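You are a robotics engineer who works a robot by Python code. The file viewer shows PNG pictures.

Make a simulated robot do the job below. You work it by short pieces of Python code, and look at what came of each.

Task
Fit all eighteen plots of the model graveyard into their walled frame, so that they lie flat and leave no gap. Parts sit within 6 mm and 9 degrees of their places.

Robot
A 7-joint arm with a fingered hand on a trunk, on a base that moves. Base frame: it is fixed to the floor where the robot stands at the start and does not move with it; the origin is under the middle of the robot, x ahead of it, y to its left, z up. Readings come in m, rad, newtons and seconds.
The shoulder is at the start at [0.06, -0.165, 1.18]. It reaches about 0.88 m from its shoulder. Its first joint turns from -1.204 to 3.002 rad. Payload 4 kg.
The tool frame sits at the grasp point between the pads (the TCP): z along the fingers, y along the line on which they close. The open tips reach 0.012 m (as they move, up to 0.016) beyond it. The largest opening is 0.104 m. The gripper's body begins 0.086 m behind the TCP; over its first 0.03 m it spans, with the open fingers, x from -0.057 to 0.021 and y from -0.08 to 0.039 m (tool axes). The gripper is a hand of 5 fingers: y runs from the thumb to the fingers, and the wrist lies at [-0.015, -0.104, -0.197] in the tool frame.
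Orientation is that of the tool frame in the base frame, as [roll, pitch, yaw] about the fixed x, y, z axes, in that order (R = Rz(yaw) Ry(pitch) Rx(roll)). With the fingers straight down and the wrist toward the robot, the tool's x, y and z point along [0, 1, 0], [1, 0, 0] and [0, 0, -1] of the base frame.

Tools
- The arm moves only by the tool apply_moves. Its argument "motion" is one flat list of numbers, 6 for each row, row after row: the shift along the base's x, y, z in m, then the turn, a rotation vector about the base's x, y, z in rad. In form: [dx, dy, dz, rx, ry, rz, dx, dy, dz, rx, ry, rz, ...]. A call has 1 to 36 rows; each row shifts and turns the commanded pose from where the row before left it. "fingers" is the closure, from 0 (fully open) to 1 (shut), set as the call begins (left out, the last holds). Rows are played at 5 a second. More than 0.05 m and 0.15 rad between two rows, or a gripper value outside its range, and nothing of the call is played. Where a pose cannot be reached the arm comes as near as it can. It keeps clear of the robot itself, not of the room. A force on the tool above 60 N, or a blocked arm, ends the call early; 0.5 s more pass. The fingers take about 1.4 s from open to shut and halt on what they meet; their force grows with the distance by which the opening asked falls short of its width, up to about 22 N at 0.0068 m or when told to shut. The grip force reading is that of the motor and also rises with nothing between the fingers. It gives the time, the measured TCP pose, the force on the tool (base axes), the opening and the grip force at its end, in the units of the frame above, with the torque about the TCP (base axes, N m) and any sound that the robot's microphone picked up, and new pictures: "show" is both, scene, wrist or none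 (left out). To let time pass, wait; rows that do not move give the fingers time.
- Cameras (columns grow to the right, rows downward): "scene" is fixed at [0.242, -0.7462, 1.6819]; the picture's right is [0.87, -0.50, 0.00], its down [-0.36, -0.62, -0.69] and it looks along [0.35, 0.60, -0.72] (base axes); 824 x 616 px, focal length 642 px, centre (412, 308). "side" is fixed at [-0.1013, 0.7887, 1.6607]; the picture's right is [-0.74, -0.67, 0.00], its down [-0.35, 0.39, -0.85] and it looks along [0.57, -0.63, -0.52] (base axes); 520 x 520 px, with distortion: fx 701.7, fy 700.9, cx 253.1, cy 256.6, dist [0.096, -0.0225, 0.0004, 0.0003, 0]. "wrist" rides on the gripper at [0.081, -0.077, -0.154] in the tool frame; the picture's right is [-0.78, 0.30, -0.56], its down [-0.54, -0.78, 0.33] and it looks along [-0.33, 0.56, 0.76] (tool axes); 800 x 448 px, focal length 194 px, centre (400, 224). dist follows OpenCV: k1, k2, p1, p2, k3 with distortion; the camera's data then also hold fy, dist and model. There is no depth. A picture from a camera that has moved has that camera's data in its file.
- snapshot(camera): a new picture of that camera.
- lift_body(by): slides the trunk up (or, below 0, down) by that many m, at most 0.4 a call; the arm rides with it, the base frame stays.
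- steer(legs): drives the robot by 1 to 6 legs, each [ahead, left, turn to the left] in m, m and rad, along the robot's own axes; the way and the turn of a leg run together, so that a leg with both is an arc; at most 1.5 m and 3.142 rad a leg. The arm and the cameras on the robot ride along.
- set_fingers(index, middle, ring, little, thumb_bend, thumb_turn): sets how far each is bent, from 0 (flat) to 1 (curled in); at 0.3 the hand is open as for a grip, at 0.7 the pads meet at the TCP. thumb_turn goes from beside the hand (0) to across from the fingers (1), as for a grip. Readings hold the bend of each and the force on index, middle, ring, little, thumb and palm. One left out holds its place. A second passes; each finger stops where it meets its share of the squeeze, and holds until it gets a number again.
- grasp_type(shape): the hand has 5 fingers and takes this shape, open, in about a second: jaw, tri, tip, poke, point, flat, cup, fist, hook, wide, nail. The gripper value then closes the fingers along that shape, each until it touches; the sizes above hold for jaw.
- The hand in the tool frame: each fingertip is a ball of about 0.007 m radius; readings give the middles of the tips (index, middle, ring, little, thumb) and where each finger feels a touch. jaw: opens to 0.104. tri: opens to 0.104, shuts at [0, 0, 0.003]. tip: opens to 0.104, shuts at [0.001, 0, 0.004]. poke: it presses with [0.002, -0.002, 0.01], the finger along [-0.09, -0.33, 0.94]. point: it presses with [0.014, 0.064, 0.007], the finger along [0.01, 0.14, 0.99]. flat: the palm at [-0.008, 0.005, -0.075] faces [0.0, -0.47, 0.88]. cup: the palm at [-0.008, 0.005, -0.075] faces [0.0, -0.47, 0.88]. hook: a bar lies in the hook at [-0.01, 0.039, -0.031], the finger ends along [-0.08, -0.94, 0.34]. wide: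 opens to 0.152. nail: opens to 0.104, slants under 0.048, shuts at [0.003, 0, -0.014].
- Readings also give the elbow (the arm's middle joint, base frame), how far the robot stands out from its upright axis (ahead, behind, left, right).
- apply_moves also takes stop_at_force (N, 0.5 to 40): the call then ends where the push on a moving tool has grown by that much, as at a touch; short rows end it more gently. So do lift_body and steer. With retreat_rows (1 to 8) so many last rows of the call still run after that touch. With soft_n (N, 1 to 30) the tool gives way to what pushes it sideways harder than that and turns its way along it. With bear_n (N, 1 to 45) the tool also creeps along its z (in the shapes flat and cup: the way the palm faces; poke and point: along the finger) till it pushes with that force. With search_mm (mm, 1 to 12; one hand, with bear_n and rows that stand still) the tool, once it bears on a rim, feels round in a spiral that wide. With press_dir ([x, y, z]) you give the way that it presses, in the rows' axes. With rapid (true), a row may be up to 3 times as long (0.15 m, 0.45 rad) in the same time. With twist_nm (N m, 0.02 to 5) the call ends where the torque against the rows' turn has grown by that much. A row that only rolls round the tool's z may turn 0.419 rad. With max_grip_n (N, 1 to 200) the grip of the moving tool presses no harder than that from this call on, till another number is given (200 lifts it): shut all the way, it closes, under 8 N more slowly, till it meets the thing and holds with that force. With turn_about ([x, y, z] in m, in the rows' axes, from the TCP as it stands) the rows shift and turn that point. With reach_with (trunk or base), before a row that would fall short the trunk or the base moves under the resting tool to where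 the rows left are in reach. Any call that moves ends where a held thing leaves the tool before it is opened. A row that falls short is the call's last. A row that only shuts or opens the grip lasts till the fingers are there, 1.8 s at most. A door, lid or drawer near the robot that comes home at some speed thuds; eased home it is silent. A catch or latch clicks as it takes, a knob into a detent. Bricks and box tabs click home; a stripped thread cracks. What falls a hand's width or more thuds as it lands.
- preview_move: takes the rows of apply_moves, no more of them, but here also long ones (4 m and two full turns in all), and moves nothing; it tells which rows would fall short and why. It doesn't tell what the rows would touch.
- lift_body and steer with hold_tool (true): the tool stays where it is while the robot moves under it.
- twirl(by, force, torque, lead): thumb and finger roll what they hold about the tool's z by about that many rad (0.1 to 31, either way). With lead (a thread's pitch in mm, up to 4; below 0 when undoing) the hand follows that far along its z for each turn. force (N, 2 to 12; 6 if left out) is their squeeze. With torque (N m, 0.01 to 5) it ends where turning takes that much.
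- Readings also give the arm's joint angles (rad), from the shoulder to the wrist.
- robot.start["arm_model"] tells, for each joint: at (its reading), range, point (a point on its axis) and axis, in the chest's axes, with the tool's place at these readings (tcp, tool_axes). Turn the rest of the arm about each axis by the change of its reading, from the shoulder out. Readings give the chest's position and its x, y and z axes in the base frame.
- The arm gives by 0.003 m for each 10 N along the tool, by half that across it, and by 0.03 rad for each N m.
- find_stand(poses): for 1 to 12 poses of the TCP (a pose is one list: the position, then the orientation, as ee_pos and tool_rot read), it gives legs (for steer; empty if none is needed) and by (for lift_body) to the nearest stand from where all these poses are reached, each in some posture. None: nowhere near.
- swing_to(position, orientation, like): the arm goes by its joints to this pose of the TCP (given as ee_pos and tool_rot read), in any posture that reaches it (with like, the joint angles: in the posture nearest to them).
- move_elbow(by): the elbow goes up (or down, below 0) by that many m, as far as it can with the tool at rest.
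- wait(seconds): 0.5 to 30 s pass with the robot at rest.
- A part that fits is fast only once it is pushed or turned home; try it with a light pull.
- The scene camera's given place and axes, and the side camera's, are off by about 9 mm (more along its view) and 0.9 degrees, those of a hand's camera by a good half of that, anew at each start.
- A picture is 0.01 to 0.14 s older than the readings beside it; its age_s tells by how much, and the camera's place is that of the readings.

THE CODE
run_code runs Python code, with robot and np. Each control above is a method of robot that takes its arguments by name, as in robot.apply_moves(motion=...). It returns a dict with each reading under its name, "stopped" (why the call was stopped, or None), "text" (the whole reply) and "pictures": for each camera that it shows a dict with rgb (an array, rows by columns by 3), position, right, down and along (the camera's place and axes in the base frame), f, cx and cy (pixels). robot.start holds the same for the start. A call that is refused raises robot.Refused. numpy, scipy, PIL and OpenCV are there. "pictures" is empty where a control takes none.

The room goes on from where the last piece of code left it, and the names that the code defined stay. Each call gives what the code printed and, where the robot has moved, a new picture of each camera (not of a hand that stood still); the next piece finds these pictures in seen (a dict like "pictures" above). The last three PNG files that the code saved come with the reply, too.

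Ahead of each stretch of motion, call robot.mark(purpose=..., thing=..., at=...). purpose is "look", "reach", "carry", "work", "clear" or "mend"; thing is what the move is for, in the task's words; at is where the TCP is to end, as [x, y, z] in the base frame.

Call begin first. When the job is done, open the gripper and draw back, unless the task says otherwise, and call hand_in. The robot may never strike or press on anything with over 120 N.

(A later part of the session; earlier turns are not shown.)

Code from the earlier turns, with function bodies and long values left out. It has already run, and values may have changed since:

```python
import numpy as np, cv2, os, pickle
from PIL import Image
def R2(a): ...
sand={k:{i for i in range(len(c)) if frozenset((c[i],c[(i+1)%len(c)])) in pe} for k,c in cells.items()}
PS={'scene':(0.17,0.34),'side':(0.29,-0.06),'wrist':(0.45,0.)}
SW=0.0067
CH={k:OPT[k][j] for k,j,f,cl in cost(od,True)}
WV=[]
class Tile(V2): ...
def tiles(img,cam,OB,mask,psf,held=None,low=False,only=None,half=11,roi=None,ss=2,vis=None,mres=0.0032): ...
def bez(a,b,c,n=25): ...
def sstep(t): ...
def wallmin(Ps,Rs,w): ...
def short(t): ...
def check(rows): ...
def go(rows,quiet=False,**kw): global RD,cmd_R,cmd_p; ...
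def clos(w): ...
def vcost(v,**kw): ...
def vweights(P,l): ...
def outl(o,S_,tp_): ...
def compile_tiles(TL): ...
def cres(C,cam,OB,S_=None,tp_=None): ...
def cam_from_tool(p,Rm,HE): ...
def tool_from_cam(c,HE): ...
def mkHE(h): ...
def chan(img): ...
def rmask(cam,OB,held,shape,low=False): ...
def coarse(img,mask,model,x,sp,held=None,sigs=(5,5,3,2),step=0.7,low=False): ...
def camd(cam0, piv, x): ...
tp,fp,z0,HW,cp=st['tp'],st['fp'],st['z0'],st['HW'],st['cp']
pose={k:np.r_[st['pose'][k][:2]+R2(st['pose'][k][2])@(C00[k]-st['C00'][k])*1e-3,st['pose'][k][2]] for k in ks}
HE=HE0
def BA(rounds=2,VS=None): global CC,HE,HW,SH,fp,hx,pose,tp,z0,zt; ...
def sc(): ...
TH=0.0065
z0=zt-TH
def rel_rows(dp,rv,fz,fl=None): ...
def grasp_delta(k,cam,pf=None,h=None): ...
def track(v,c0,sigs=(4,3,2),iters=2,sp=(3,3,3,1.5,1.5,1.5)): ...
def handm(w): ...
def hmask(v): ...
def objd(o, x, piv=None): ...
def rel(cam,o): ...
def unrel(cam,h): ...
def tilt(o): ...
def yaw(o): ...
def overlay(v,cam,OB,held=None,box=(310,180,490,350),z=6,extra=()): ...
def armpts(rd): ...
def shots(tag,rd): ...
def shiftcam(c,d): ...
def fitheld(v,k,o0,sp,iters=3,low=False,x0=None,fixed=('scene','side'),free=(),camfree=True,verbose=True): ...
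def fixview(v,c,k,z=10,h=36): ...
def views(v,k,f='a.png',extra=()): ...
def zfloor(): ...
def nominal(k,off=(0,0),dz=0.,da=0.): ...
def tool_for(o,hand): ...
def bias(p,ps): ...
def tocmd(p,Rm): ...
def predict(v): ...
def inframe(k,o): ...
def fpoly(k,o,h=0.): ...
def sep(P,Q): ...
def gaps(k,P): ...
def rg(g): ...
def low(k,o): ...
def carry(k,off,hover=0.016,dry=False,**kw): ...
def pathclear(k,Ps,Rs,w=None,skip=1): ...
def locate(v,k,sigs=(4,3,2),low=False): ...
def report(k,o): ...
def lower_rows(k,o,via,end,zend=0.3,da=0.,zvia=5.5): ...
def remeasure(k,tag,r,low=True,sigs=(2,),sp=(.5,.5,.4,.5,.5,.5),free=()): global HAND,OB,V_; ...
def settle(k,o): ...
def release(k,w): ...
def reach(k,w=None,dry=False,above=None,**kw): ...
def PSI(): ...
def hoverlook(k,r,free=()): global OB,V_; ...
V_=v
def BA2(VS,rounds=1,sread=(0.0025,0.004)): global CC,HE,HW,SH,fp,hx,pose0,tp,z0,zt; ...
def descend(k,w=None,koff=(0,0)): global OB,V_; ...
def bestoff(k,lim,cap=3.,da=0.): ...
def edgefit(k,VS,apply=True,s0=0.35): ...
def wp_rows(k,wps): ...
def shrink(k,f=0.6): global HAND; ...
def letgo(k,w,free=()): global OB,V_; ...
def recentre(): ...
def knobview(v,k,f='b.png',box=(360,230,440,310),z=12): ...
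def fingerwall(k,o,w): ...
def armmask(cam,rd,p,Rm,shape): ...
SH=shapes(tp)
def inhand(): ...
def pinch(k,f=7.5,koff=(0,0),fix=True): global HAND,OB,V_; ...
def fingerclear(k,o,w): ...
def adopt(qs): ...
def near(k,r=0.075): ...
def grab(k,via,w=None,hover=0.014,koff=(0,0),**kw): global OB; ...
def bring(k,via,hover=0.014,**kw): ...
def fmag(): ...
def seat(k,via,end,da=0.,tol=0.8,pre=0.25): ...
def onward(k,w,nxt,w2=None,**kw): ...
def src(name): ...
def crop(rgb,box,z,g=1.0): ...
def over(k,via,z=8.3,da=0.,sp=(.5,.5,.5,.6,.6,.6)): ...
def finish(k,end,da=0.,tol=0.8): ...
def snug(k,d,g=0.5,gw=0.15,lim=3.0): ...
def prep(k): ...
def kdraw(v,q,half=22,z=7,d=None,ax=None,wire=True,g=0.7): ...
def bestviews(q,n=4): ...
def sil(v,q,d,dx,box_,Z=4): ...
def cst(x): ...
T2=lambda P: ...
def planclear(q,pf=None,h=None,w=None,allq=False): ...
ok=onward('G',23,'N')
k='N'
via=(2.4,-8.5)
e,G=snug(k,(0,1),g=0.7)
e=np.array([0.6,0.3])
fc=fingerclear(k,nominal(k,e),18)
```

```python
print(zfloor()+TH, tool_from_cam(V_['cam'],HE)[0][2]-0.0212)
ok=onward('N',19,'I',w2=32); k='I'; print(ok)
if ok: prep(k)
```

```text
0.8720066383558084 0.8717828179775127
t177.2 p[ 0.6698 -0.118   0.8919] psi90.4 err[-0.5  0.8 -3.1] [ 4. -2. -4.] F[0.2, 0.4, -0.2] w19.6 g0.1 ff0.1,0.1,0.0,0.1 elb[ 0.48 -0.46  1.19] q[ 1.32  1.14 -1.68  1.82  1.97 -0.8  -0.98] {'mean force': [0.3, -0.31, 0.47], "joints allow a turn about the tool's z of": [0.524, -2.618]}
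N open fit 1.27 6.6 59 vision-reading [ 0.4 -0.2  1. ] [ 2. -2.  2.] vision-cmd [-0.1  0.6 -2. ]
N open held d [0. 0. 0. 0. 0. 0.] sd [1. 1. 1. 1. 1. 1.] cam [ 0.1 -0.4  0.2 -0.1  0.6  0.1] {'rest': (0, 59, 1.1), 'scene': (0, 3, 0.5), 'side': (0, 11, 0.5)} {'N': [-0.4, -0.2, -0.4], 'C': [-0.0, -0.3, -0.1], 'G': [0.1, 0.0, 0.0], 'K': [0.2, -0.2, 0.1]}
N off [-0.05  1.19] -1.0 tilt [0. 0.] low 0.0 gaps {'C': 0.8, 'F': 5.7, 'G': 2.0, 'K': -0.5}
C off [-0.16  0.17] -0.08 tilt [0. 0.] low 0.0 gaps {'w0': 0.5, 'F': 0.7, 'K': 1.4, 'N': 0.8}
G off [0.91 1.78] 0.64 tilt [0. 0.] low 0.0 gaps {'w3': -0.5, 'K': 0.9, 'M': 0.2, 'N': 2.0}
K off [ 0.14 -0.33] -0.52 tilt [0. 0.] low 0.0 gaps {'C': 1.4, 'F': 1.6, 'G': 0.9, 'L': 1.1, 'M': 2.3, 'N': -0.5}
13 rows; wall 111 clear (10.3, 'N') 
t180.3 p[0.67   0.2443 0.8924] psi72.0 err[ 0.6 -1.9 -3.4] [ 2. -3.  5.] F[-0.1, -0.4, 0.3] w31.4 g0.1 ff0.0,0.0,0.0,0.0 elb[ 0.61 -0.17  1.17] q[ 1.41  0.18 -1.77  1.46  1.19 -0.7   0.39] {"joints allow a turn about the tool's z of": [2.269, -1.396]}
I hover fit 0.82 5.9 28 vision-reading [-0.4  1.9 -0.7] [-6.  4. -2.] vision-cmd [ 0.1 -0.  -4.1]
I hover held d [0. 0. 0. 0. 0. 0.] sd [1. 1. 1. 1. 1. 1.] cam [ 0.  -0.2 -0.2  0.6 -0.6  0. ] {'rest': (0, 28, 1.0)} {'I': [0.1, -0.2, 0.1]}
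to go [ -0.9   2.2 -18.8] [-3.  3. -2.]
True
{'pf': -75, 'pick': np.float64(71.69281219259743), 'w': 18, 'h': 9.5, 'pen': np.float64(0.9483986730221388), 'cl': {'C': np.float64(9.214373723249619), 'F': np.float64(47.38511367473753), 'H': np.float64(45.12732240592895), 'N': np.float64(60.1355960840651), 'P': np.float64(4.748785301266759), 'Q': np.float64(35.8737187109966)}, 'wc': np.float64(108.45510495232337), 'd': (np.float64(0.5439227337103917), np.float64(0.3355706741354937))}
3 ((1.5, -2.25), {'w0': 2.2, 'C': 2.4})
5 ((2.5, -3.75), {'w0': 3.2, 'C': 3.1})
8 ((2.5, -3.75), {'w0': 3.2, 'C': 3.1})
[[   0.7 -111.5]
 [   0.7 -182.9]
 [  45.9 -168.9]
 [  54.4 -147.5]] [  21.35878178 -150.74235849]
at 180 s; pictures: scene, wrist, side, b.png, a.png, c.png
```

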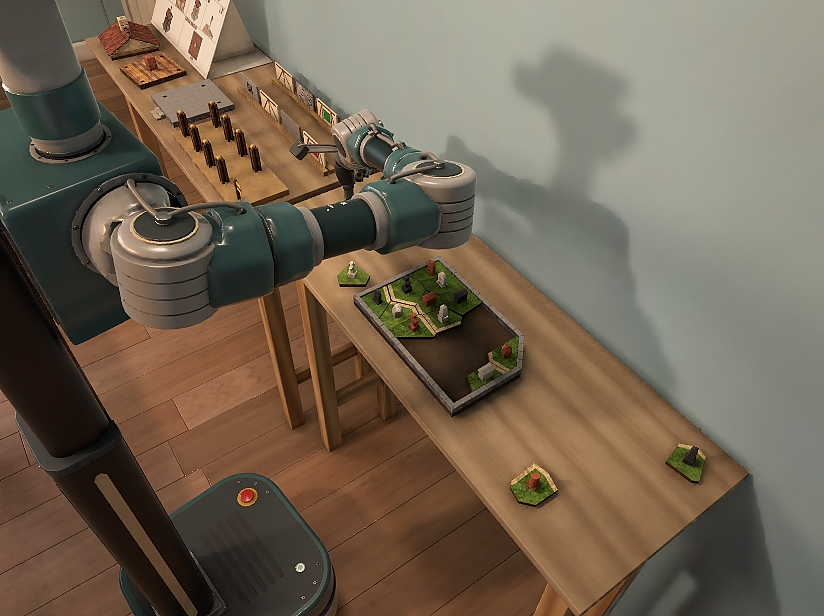

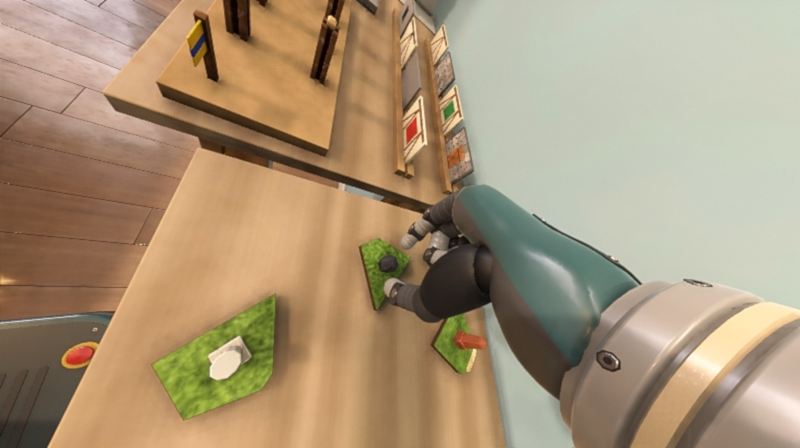

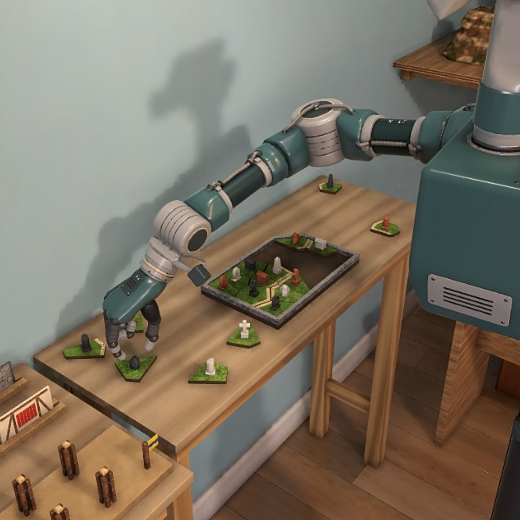

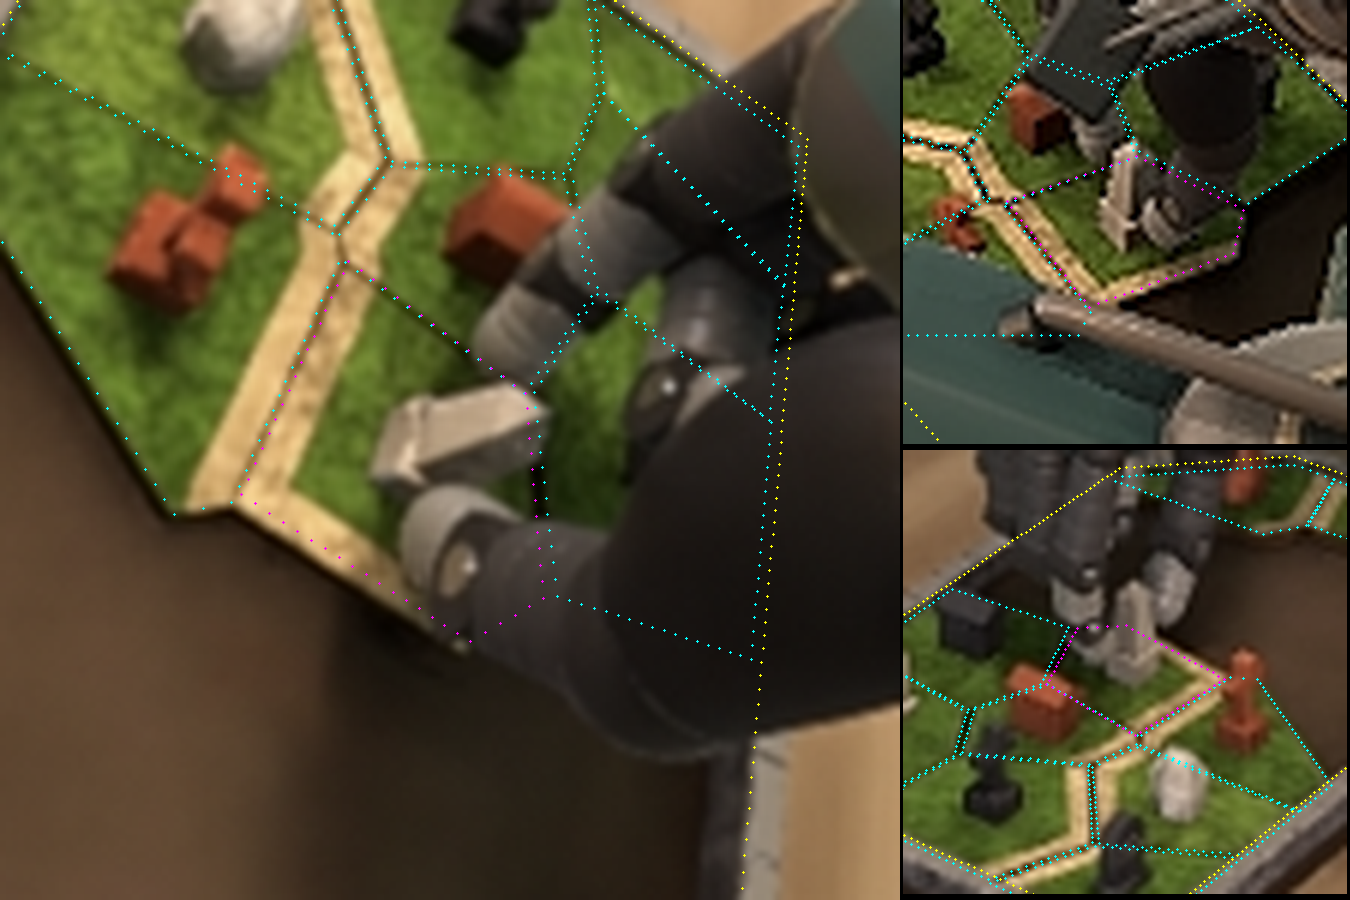

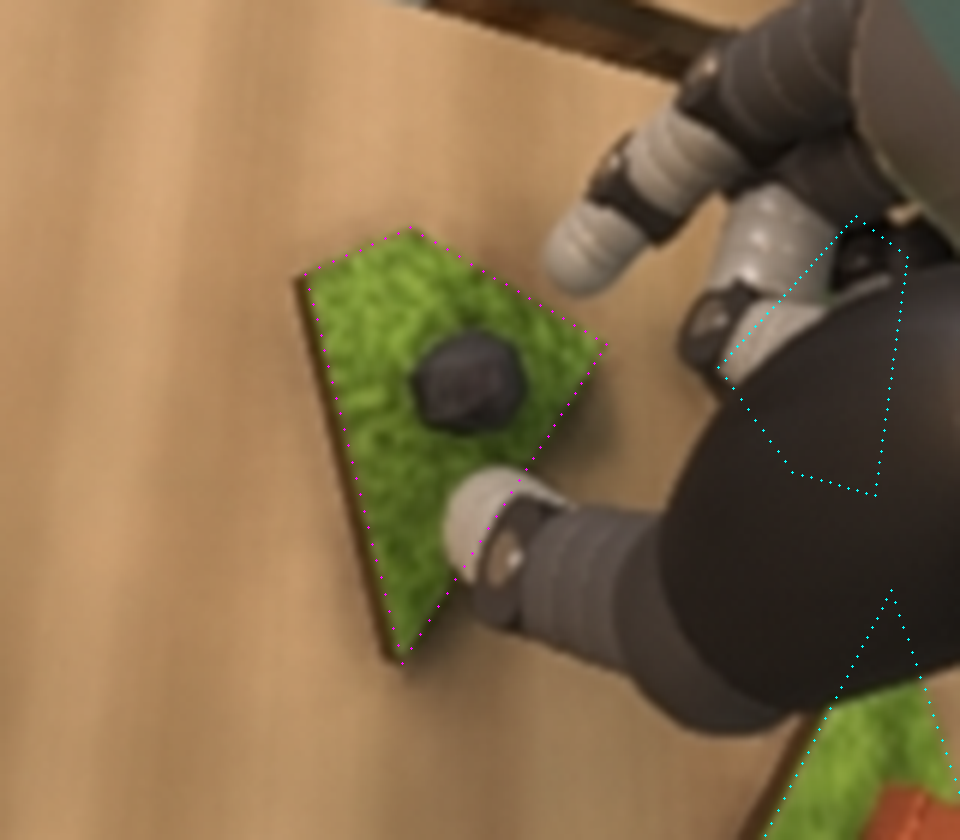

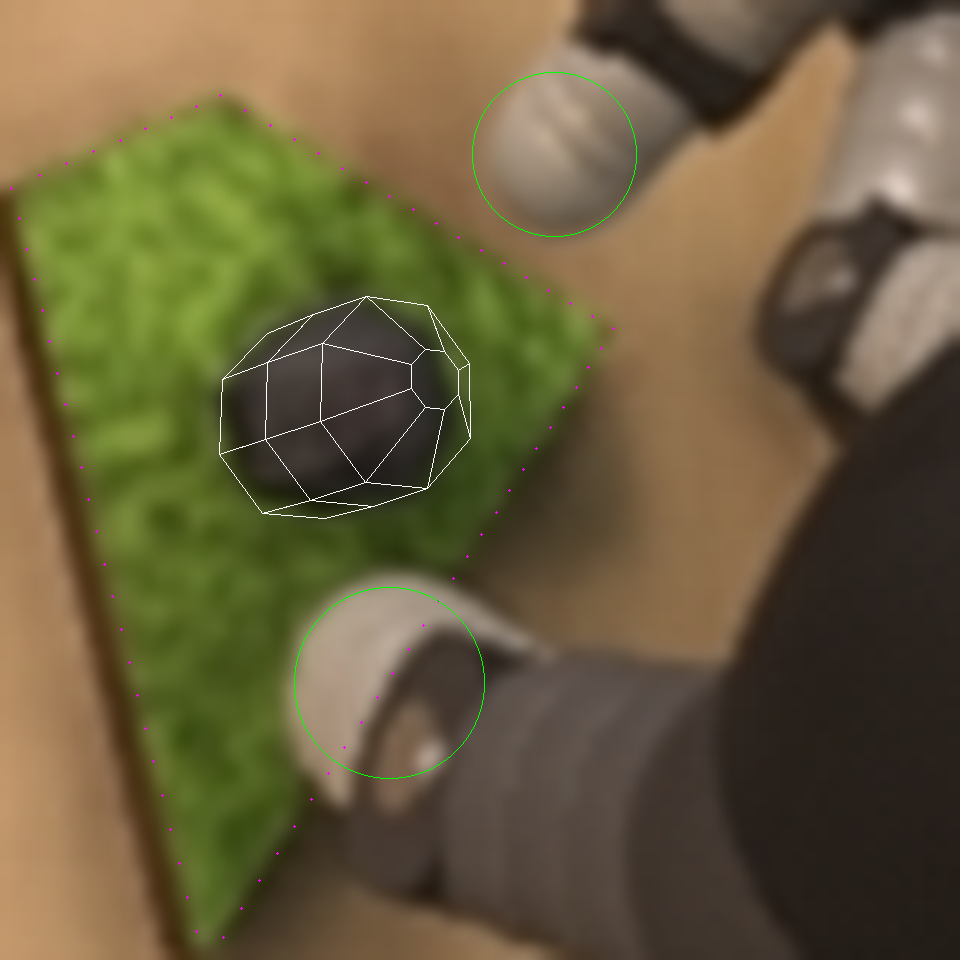

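```python
import inspect
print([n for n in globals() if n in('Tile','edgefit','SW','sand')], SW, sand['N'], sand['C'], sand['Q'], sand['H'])
def resview(v,c,held=None,low=False,half=45,z=6):
    img=v['rgb']; vis=np.zeros(np.asarray(img).shape,np.float32)
    TL=tiles(img,v['cam'],v['OB'],hmask(v),PS['wrist'],held=held,low=low,vis=vis,half=7,roi=(c,0.06))
    u=v['cam'].proj(np.r_[c,zfloor()+TH if np.linalg.norm(c-fp[:2])<0.33 and c[1]<0.02 else z0+TH]).astype(int); b=(u[0]-half,u[1]-half,u[0]+half,u[1]+half)
    return crop(img,b,z),crop(np.clip(vis,0,255),b,z),crop(np.clip((np.asarray(img,float)-vis)*(vis.sum(-1,keepdims=True)>0)*2+128,0,255),b,z)
tg={v['tag']:v for v in WV}
im=Image.new('RGB',(1620,1080))
for i,t in enumerate(['N down','N open']):
    v=tg[t]
    for j,a in enumerate(resview(v,v['OB']['N'][1][:2]) ): im.paste(a,(540*j,540*i))
im.save('a.png')
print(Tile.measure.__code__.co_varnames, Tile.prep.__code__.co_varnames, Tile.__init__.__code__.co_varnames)
print(PS)
```

```text
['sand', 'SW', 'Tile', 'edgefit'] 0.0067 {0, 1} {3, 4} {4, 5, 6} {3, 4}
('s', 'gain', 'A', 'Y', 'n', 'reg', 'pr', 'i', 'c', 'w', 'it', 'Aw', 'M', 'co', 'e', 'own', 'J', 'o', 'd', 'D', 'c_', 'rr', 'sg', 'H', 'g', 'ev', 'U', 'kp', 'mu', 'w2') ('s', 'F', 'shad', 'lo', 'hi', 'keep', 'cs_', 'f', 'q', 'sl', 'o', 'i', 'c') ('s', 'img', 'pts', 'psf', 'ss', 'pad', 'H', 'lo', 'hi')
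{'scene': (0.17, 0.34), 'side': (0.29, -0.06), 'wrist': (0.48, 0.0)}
at 180 s; pictures: a.png
```

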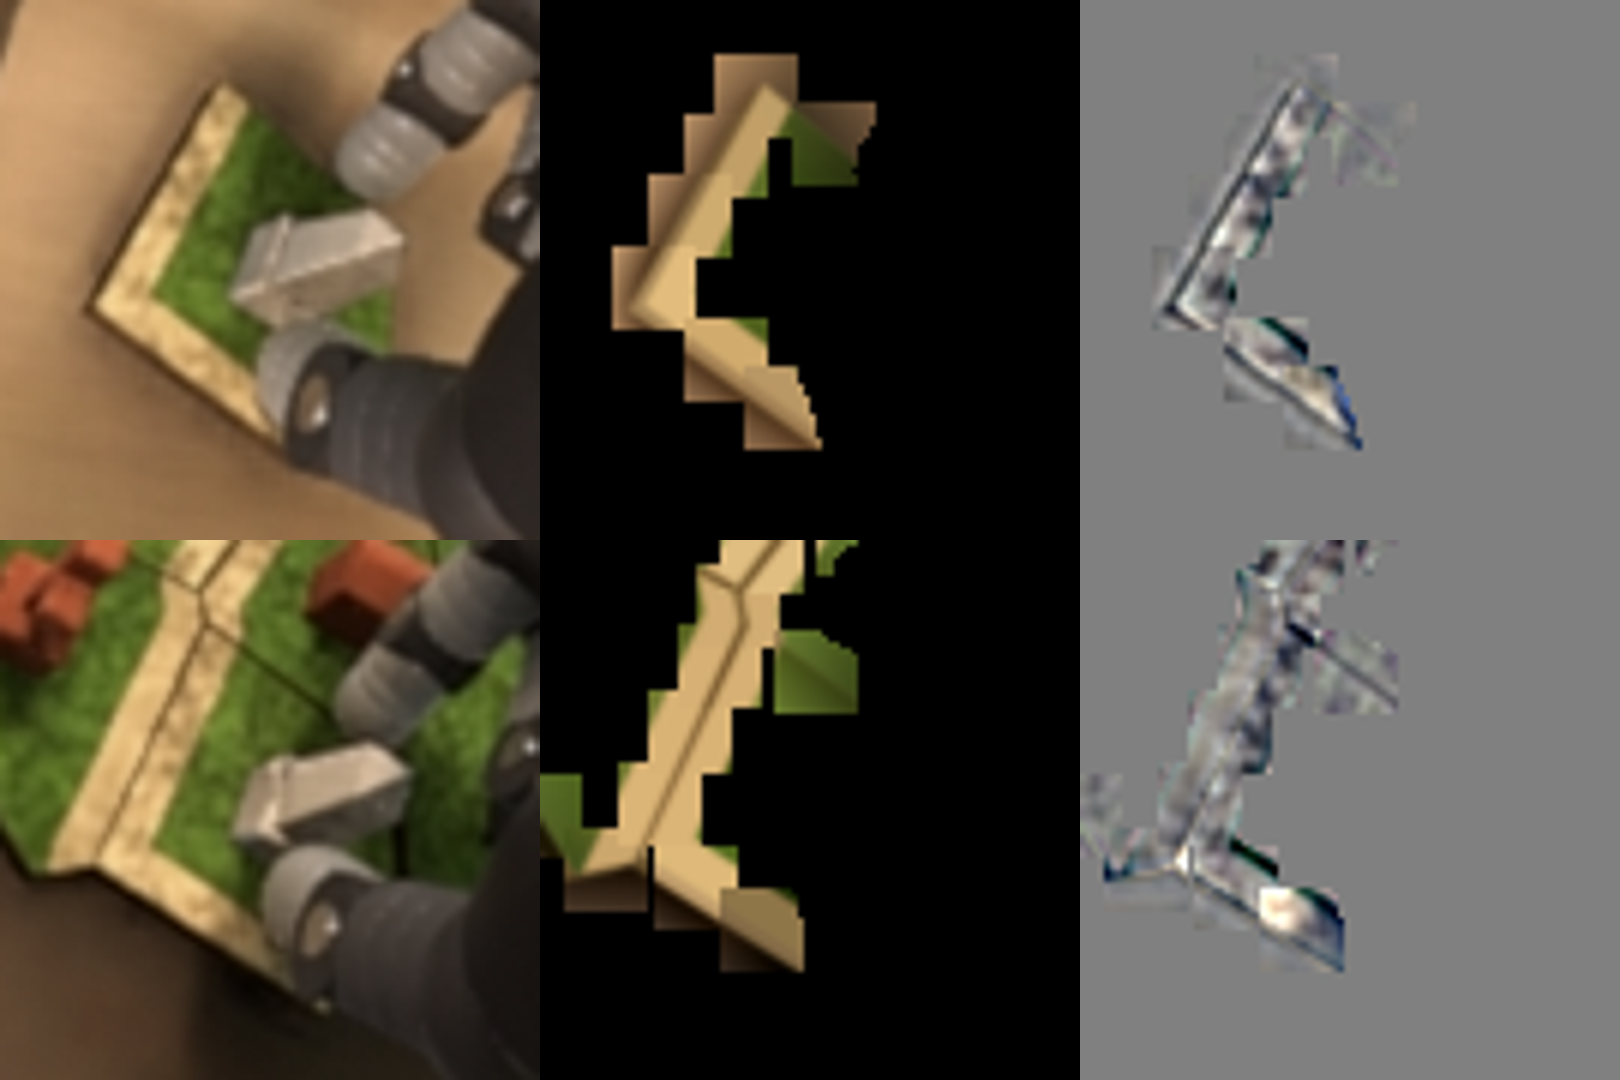

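```python
pose['N'][:2]+=R2(fp[2])@np.array([0.0002,-0.0009]); pose['N'][2]+=np.radians(0.5)
CH['I']['h']=10
o=grab('I',(3.0,-5.0))
```

```text
t181.3 p[0.67   0.2465 0.8763] psi71.4 err[ 1.5 -1.9 -1.3] [-1. -2. -4.] F[0.0, 0.5, 0.1] w31.4 g0.2 ff0.1,0.0,0.0,0.0 elb[ 0.61 -0.16  1.16] q[ 1.4   0.16 -1.8   1.43  1.18 -0.68  0.4 ] {"joints allow a turn about the tool's z of": [2.094, -1.396]}
I down fit 0.92 6.0 31 vision-reading [-0.1  2.9 -0.8] [-7.  3. -1.] vision-cmd [ 1.4  1.  -2. ]
left to go, tool axes [ 0.7 -1.5  2.3] [ 7. -4.  7.]
I edges [-0.1  -0.05 -0.03 -0.06] pose [-0.14  0.05 -0.2 ]
t183.0 p[0.6683 0.2459 0.8727] psi71.4 err[ 1.1 -1.4 -2.5] [ 1. -1. -4.] F[-0.1, 0.3, -0.1] w12.3 g7.4 ff6.7,0.0,0.1,6.6 elb[ 0.61 -0.16  1.16] q[ 1.39  0.16 -1.8   1.44  1.16 -0.67  0.41] {'mean force': [0.09, -0.13, -0.22], 'touch': [[0.0004, 0.0073, 0.0042], None, None, None, [0.0016, -0.0087, 0.0026]], "joints allow a turn about the tool's z of": [2.094, -1.396]}
I shut fit 1.03 6.3 24 vision-reading [0.3 2.5 0.2] [-5.  1. -2.] vision-cmd [ 1.4  1.1 -2.3]
I shut held d [-1.04 -1.57  0.08 -0.83 -0.04 -1.78] sd [0.2  0.13 0.28 0.27 0.3  0.17] cam [-0.  -0.2  0.   0.3 -0.2  0.2] {'held': (10, 10, 0.4), 'rest': (0, 24, 1.4), 'side': (4, 10, 0.5)} {}
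tilt [-0.   1.6] lowest corner over table -0.12 in hand [ 0.8 -1.8 12. ] [0.0014, 0.0123, 0.0044] [-0.0002, -0.0131, 0.0027]
23 rows; wall 113 clear (13.1, 'C') 
t188.0 p[ 0.6065 -0.1609  0.8981] psi-66.6 err[ 0.7 -1.6  0.1] [-2.  7.  8.] F[-0.4, 0.4, 0.4] w12.2 g7.8 ff6.5,0.1,0.0,6.6 elb[ 0.57 -0.37  1.21] q[ 1.52  0.78 -2.    2.22  1.07 -1.87  2.87] {'touch': [[0.0003, 0.0075, 0.0042], None, None, None, [0.0003, -0.0096, 0.0038]], "joints allow a turn about the tool's z of": [0.175, -2.094]}
I over fit 1.78 7.4 90 vision-reading [-0.7 -0.7 -1.2] [ 1.  0. -2.] vision-cmd [ 0.  -2.3 -1.1]
I over held d [ 0.16 -0.04 -0.41  0.18 -0.17  0.19] sd [0.15 0.26 0.3  0.25 0.35 0.15] cam [ 0.1 -0.   0.2 -0.   0.4 -0. ] {'held': (10, 10, 1.5), 'rest': (0, 88, 1.7), 'scene': (6, 12, 0.6), 'side': (6, 12, 0.6)} {'C': [0.1, -0.2, -0.0]}
I off [ 3.59 -7.23] 0.71 tilt [ 0.  -0.5] low 12.12 gaps {'w0': 4.0, 'C': 5.1}
[ 0.9 -1.8 12.6] {'C': (array([-0.1, -0. ]), -0.12)}
at 188 s; pictures: scene, wrist, side, c.png, a.png, b.png
```

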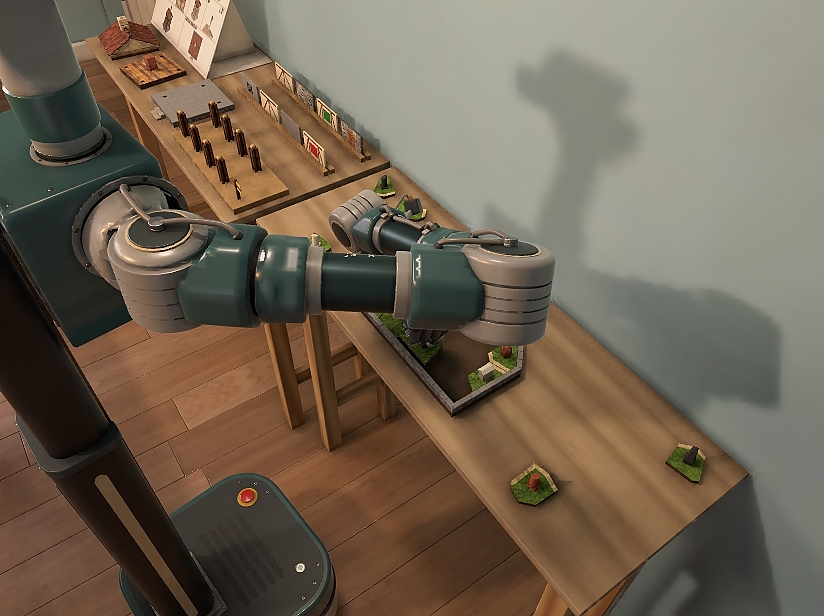

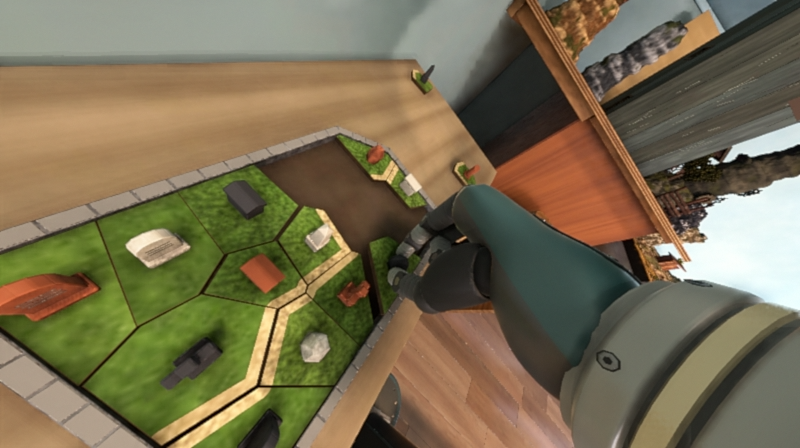

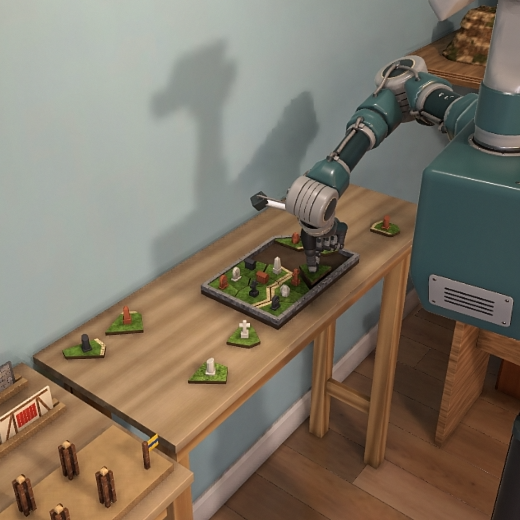

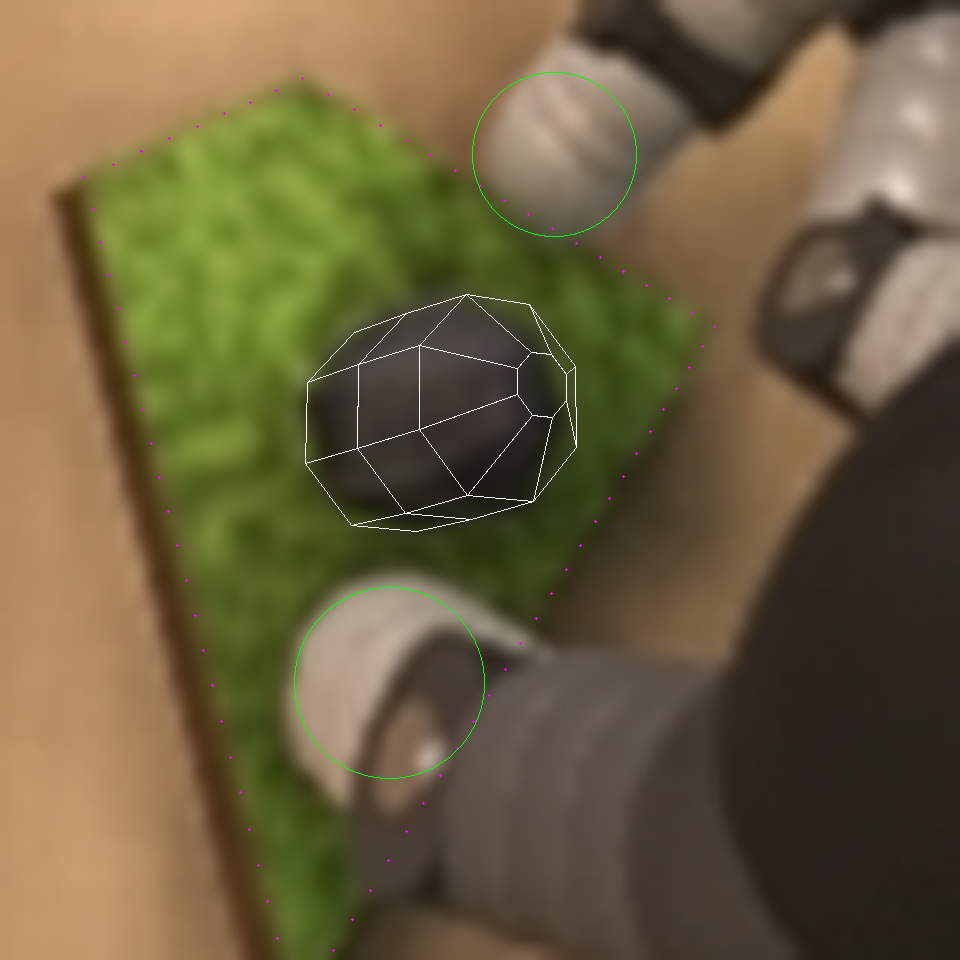

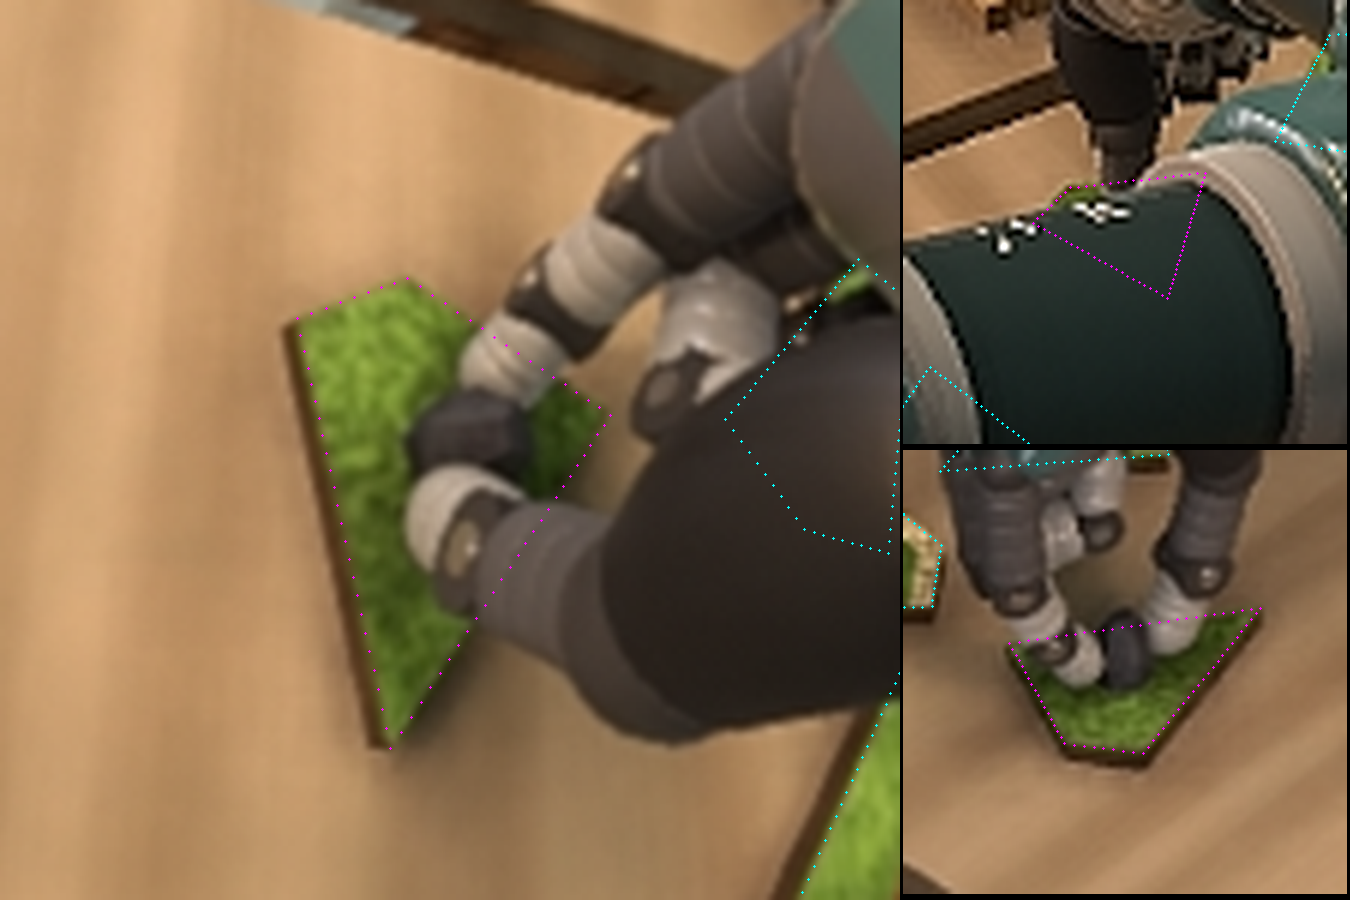

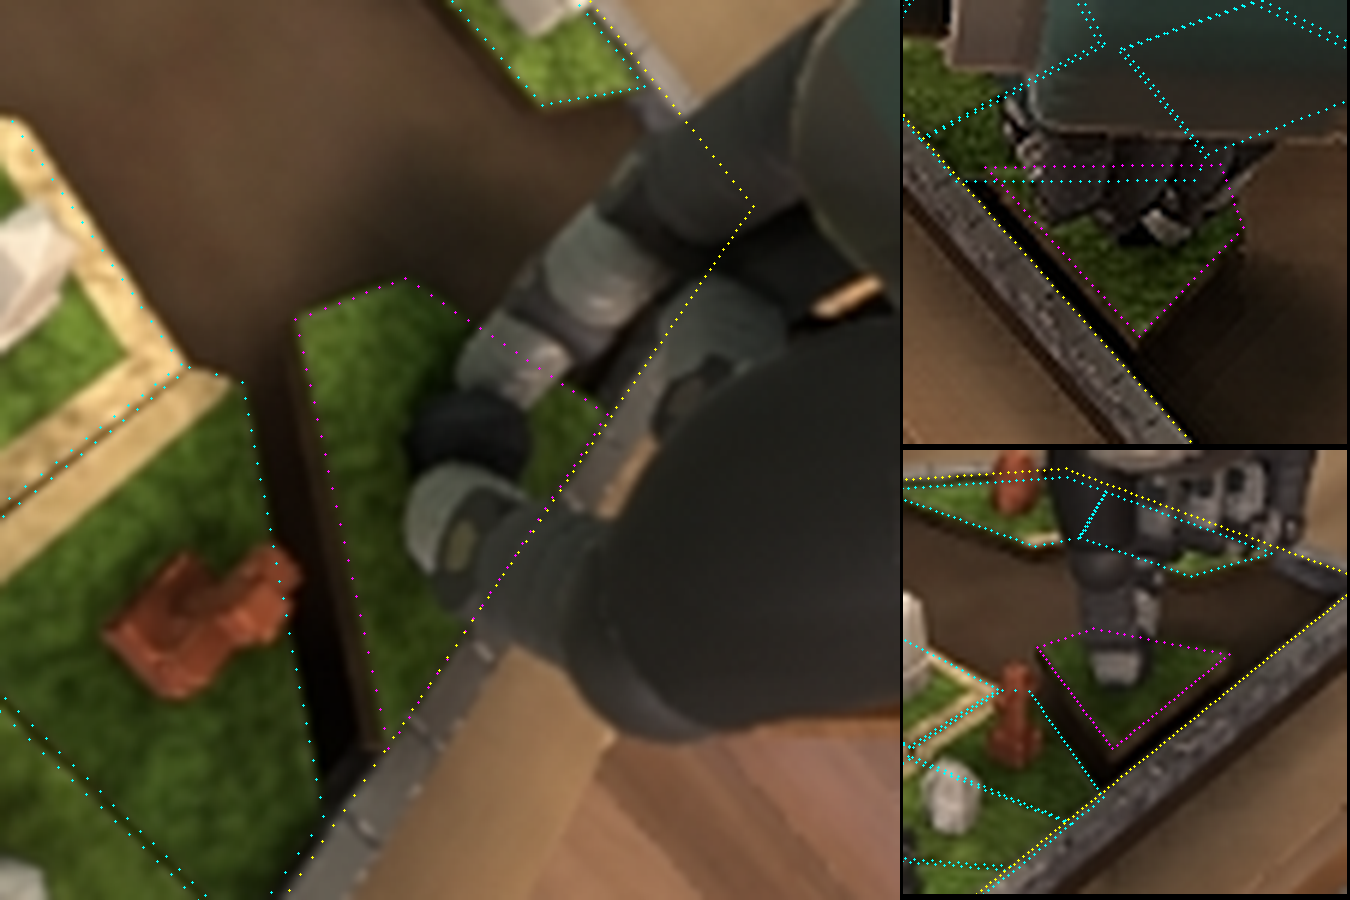

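```python
via=(3.2,-6.0); e,G=snug(k,(-1,1),g=0.6); print(rg(gaps(k,SH[k]+np.array(via))),e,G)
fc=fingerclear(k,nominal(k,e),23); fw=fingerwall(k,nominal(k,e),23); print(fc,fw)
if min(fc.values())>2 and fw>0.5: print(seat(k,via,e))
```

```text
{'w0': 4.1, 'C': 4.5} [-0.5  1. ] {'w0': 0.4, 'C': 0.7}
{'C': 13.0, 'N': 61.7} 8.7
gaps via {'w0': 4.1, 'C': 4.5} end {'w0': 0.4, 'C': 0.7} fingers {'C': 13.0, 'N': 61.2} 9.2
t189.2 p[ 0.6019 -0.1539  0.887 ] psi-67.8 err[-0.2 -0.9 -0. ] [-0.  0. -0.] F[0.2, 0.4, 0.2] w12.2 g7.6 ff6.5,0.0,0.0,6.5 elb[ 0.57 -0.35  1.2 ] q[ 1.49  0.74 -2.    2.2   1.06 -1.88  2.91] {'touch': [[0.0004, 0.0069, 0.0039], None, None, None, [0.0012, -0.009, 0.0031]], "joints allow a turn about the tool's z of": [0.175, -2.094]}
I low fit 1.8 7.4 94 vision-reading [-0.1 -1.  -0.6] [1. 2. 2.] vision-cmd [-0.3 -1.9 -0.6]
I low held d [ 0.33 -0.11  0.01 -0.07 -0.05 -0.06] sd [0.11 0.19 0.24 0.27 0.3  0.15] cam [ 0.1 -0.   0.1 -0.   0.3  0. ] {'held': (8, 8, 1.1), 'rest': (0, 92, 1.8), 'scene': (6, 10, 0.5), 'side': (5, 9, 0.6)} {'C': [0.1, 0.1, -0.1]}
I off [ 0.42 -0.37] -0.39 tilt [-0.5  0. ] low 1.53 gaps {'w0': 1.1, 'C': 1.2}
t189.9 p[ 0.6014 -0.1543  0.8857] psi-67.2 err[ 0.2 -2.6  0.5] [-3. 10.  3.] F[2.0, -0.7, 1.0] w12.0 g7.7 ff8.0,0.0,0.0,6.3 elb[ 0.57 -0.35  1.2 ] q[ 1.49  0.74 -2.    2.2   1.07 -1.87  2.9 ] {'touch': [[0.0005, 0.0073, 0.0043], None, None, None, [0.0009, -0.0082, 0.0025]], "joints allow a turn about the tool's z of": [0.175, -2.094]}
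I set fit 1.84 8.5 88 vision-reading [-0.2 -0.8 -1.6] [ 3. -2.  3.] vision-cmd [ 0.  -3.4 -1.2]
I set held d [ 0.04  0.09  0.49  0.03 -0.17 -0.  ] sd [0.12 0.23 0.32 0.27 0.33 0.19] cam [-0.1  0.2 -0.4  0.1 -0.6  0.1] {'held': (8, 8, 0.7), 'rest': (0, 86, 2.0), 'scene': (4, 8, 0.5), 'side': (5, 9, 0.6)} {'C': [-0.2, 0.3, 0.1]}
I off [-0.35 -0.4 ] 0.23 tilt [-0.1 -0. ] low -0.29 gaps {'w0': 0.4, 'C': 1.7}
False
at 190 s; pictures: scene, wrist, side, a.png
```

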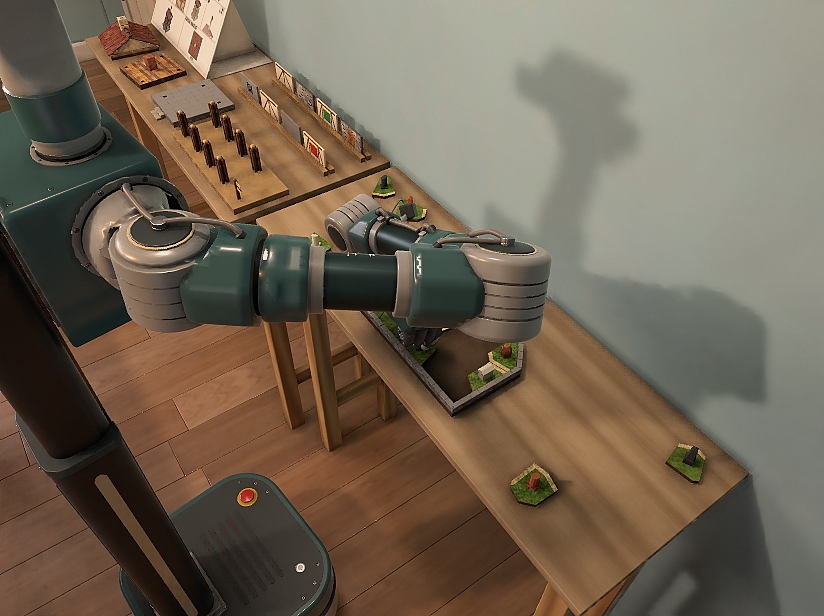

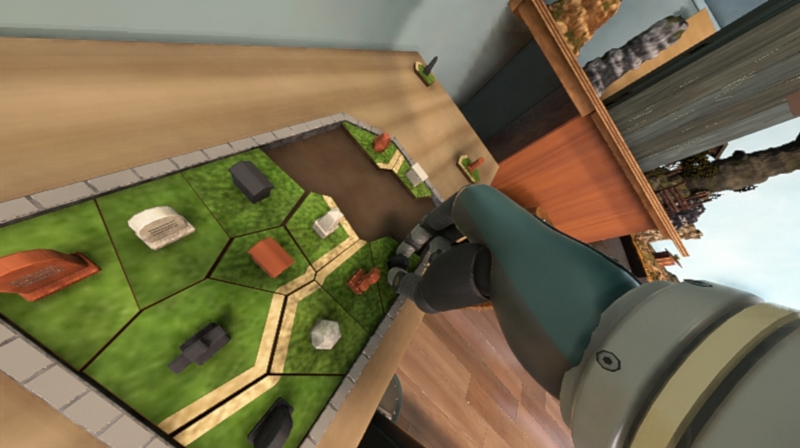

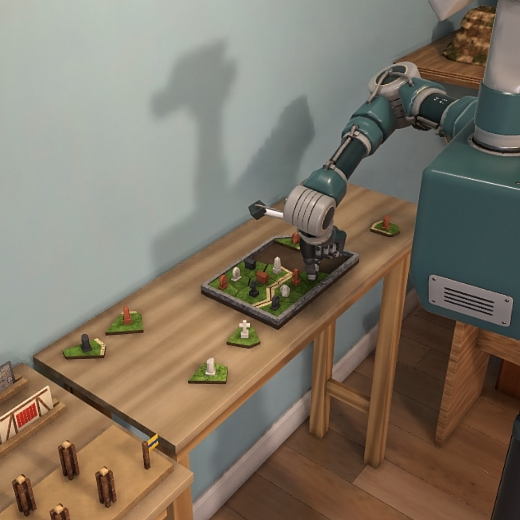

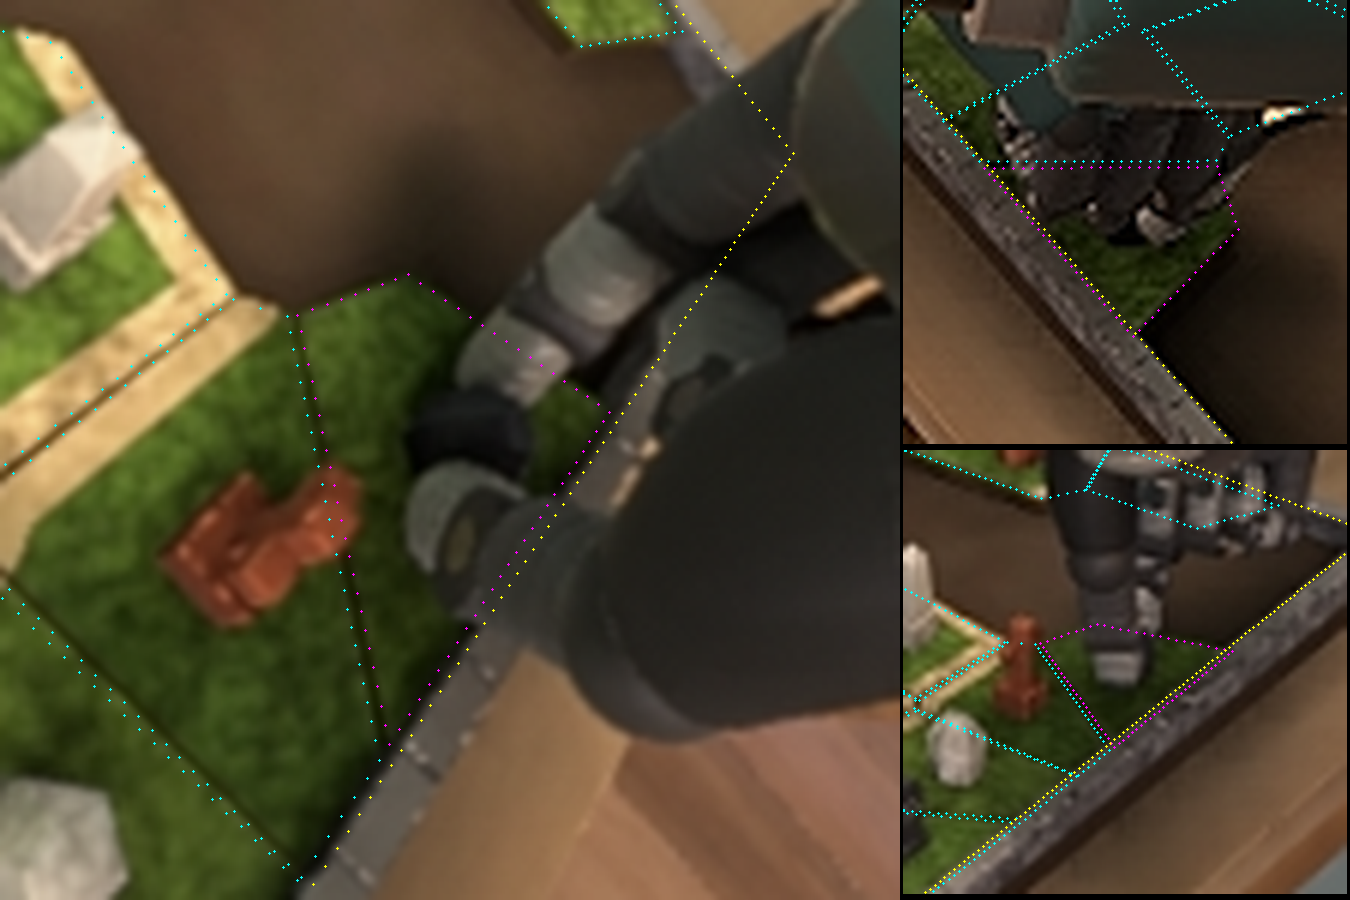

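```python
ok=onward('I',24,'O'); k='O'; print(ok)
if ok: prep(k)
```

```text
t191.4 p[ 0.6013 -0.153   0.8841] psi-67.1 err[ 0.1 -1.3 -1.1] [-1.  9.  5.] F[-0.4, -0.3, 0.1] w24.4 g0.2 ff0.0,0.0,0.1,0.0 elb[ 0.57 -0.35  1.2 ] q[ 1.48  0.74 -2.    2.2   1.07 -1.87  2.9 ] {'mean force': [0.73, -0.34, 0.86], "joints allow a turn about the tool's z of": [0.175, -2.094]}
I open fit 1.95 7.6 105 vision-reading [-0.6 -0.5 -0.8] [1. 1. 1.] vision-cmd [-0.5 -1.8 -1.9]
I open held d [0. 0. 0. 0. 0. 0.] sd [1. 1. 1. 1. 1. 1.] cam [-0.1  0.1  0.5 -0.2  0.6 -0.2] {'rest': (0, 103, 1.8), 'scene': (0, 8, 0.5), 'side': (0, 9, 0.6)} {'I': [0.0, 0.7, 0.0], 'C': [0.1, 0.1, -0.2]}
I off [-0.23  0.27] 0.31 tilt [0. 0.] low 0.0 gaps {'w0': 0.4, 'C': 1.3}
C off [-0.07  0.44] -0.35 tilt [0. 0.] low 0.0 gaps {'w0': 0.6, 'F': 0.3, 'I': 1.3, 'K': 1.1, 'N': 1.3}
12 rows; wall 191 clear (9.6, 'O') 
t194.9 p[0.5649 0.168  0.9009] psi-4.1 err[ 0.2 -2.7 -2.3] [-11.  -1.  -2.] F[0.9, -0.7, -0.2] w24.4 g0.1 ff0.0,0.0,0.0,0.0 elb[ 0.6  -0.1   1.21] q[ 1.55 -0.03 -1.96  1.89  0.92 -1.64  2.29] {"joints allow a turn about the tool's z of": [1.047, -6.283]}
O hover fit 0.67 6.1 16 vision-reading [-1.1  2.1  0. ] [-1.  2. -1.] vision-cmd [-0.8 -0.6 -2.2]
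O hover held d [0. 0. 0. 0. 0. 0.] sd [1. 1. 1. 1. 1. 1.] cam [ 0.2 -0.1  0.3 -0.2  0.3  0.1] {'rest': (0, 17, 0.7)} {'O': [0.2, -0.1, -0.0]}
to go [ -0.6   2.5 -20. ] [11.  2. -1.]
True
{'pf': 45, 'pick': np.float64(-3.8291787749189865), 'w': 12.3, 'h': 18, 'pen': np.float64(0.35508126676130397), 'cl': {'H': np.float64(19.38731307853317), 'J': np.float64(24.902536396858306), 'P': np.float64(11.283578694096686)}, 'wc': np.float64(241.87572233368937), 'd': (np.float64(0.45070283716550247), np.float64(0.3177857936720735))}
3 ((1.25, 2.5), {'w0': 2.0, 'w1': 3.2, 'J': 2.0})
5 ((1.75, 4.5), {'w0': 2.5, 'w1': 5.2, 'J': 2.4})
8 ((2.25, 7.25), {'w0': 3.0, 'w1': 8.0, 'J': 3.1})
[[   0.7 -207.6]
 [   0.7 -270.5]
 [  35.9 -270.5]
 [  50.5 -239.5]
 [  46.8 -231.4]] [  21.15035315 -243.48342215]
at 195 s; pictures: scene, wrist, side, b.png, a.png, c.png
```

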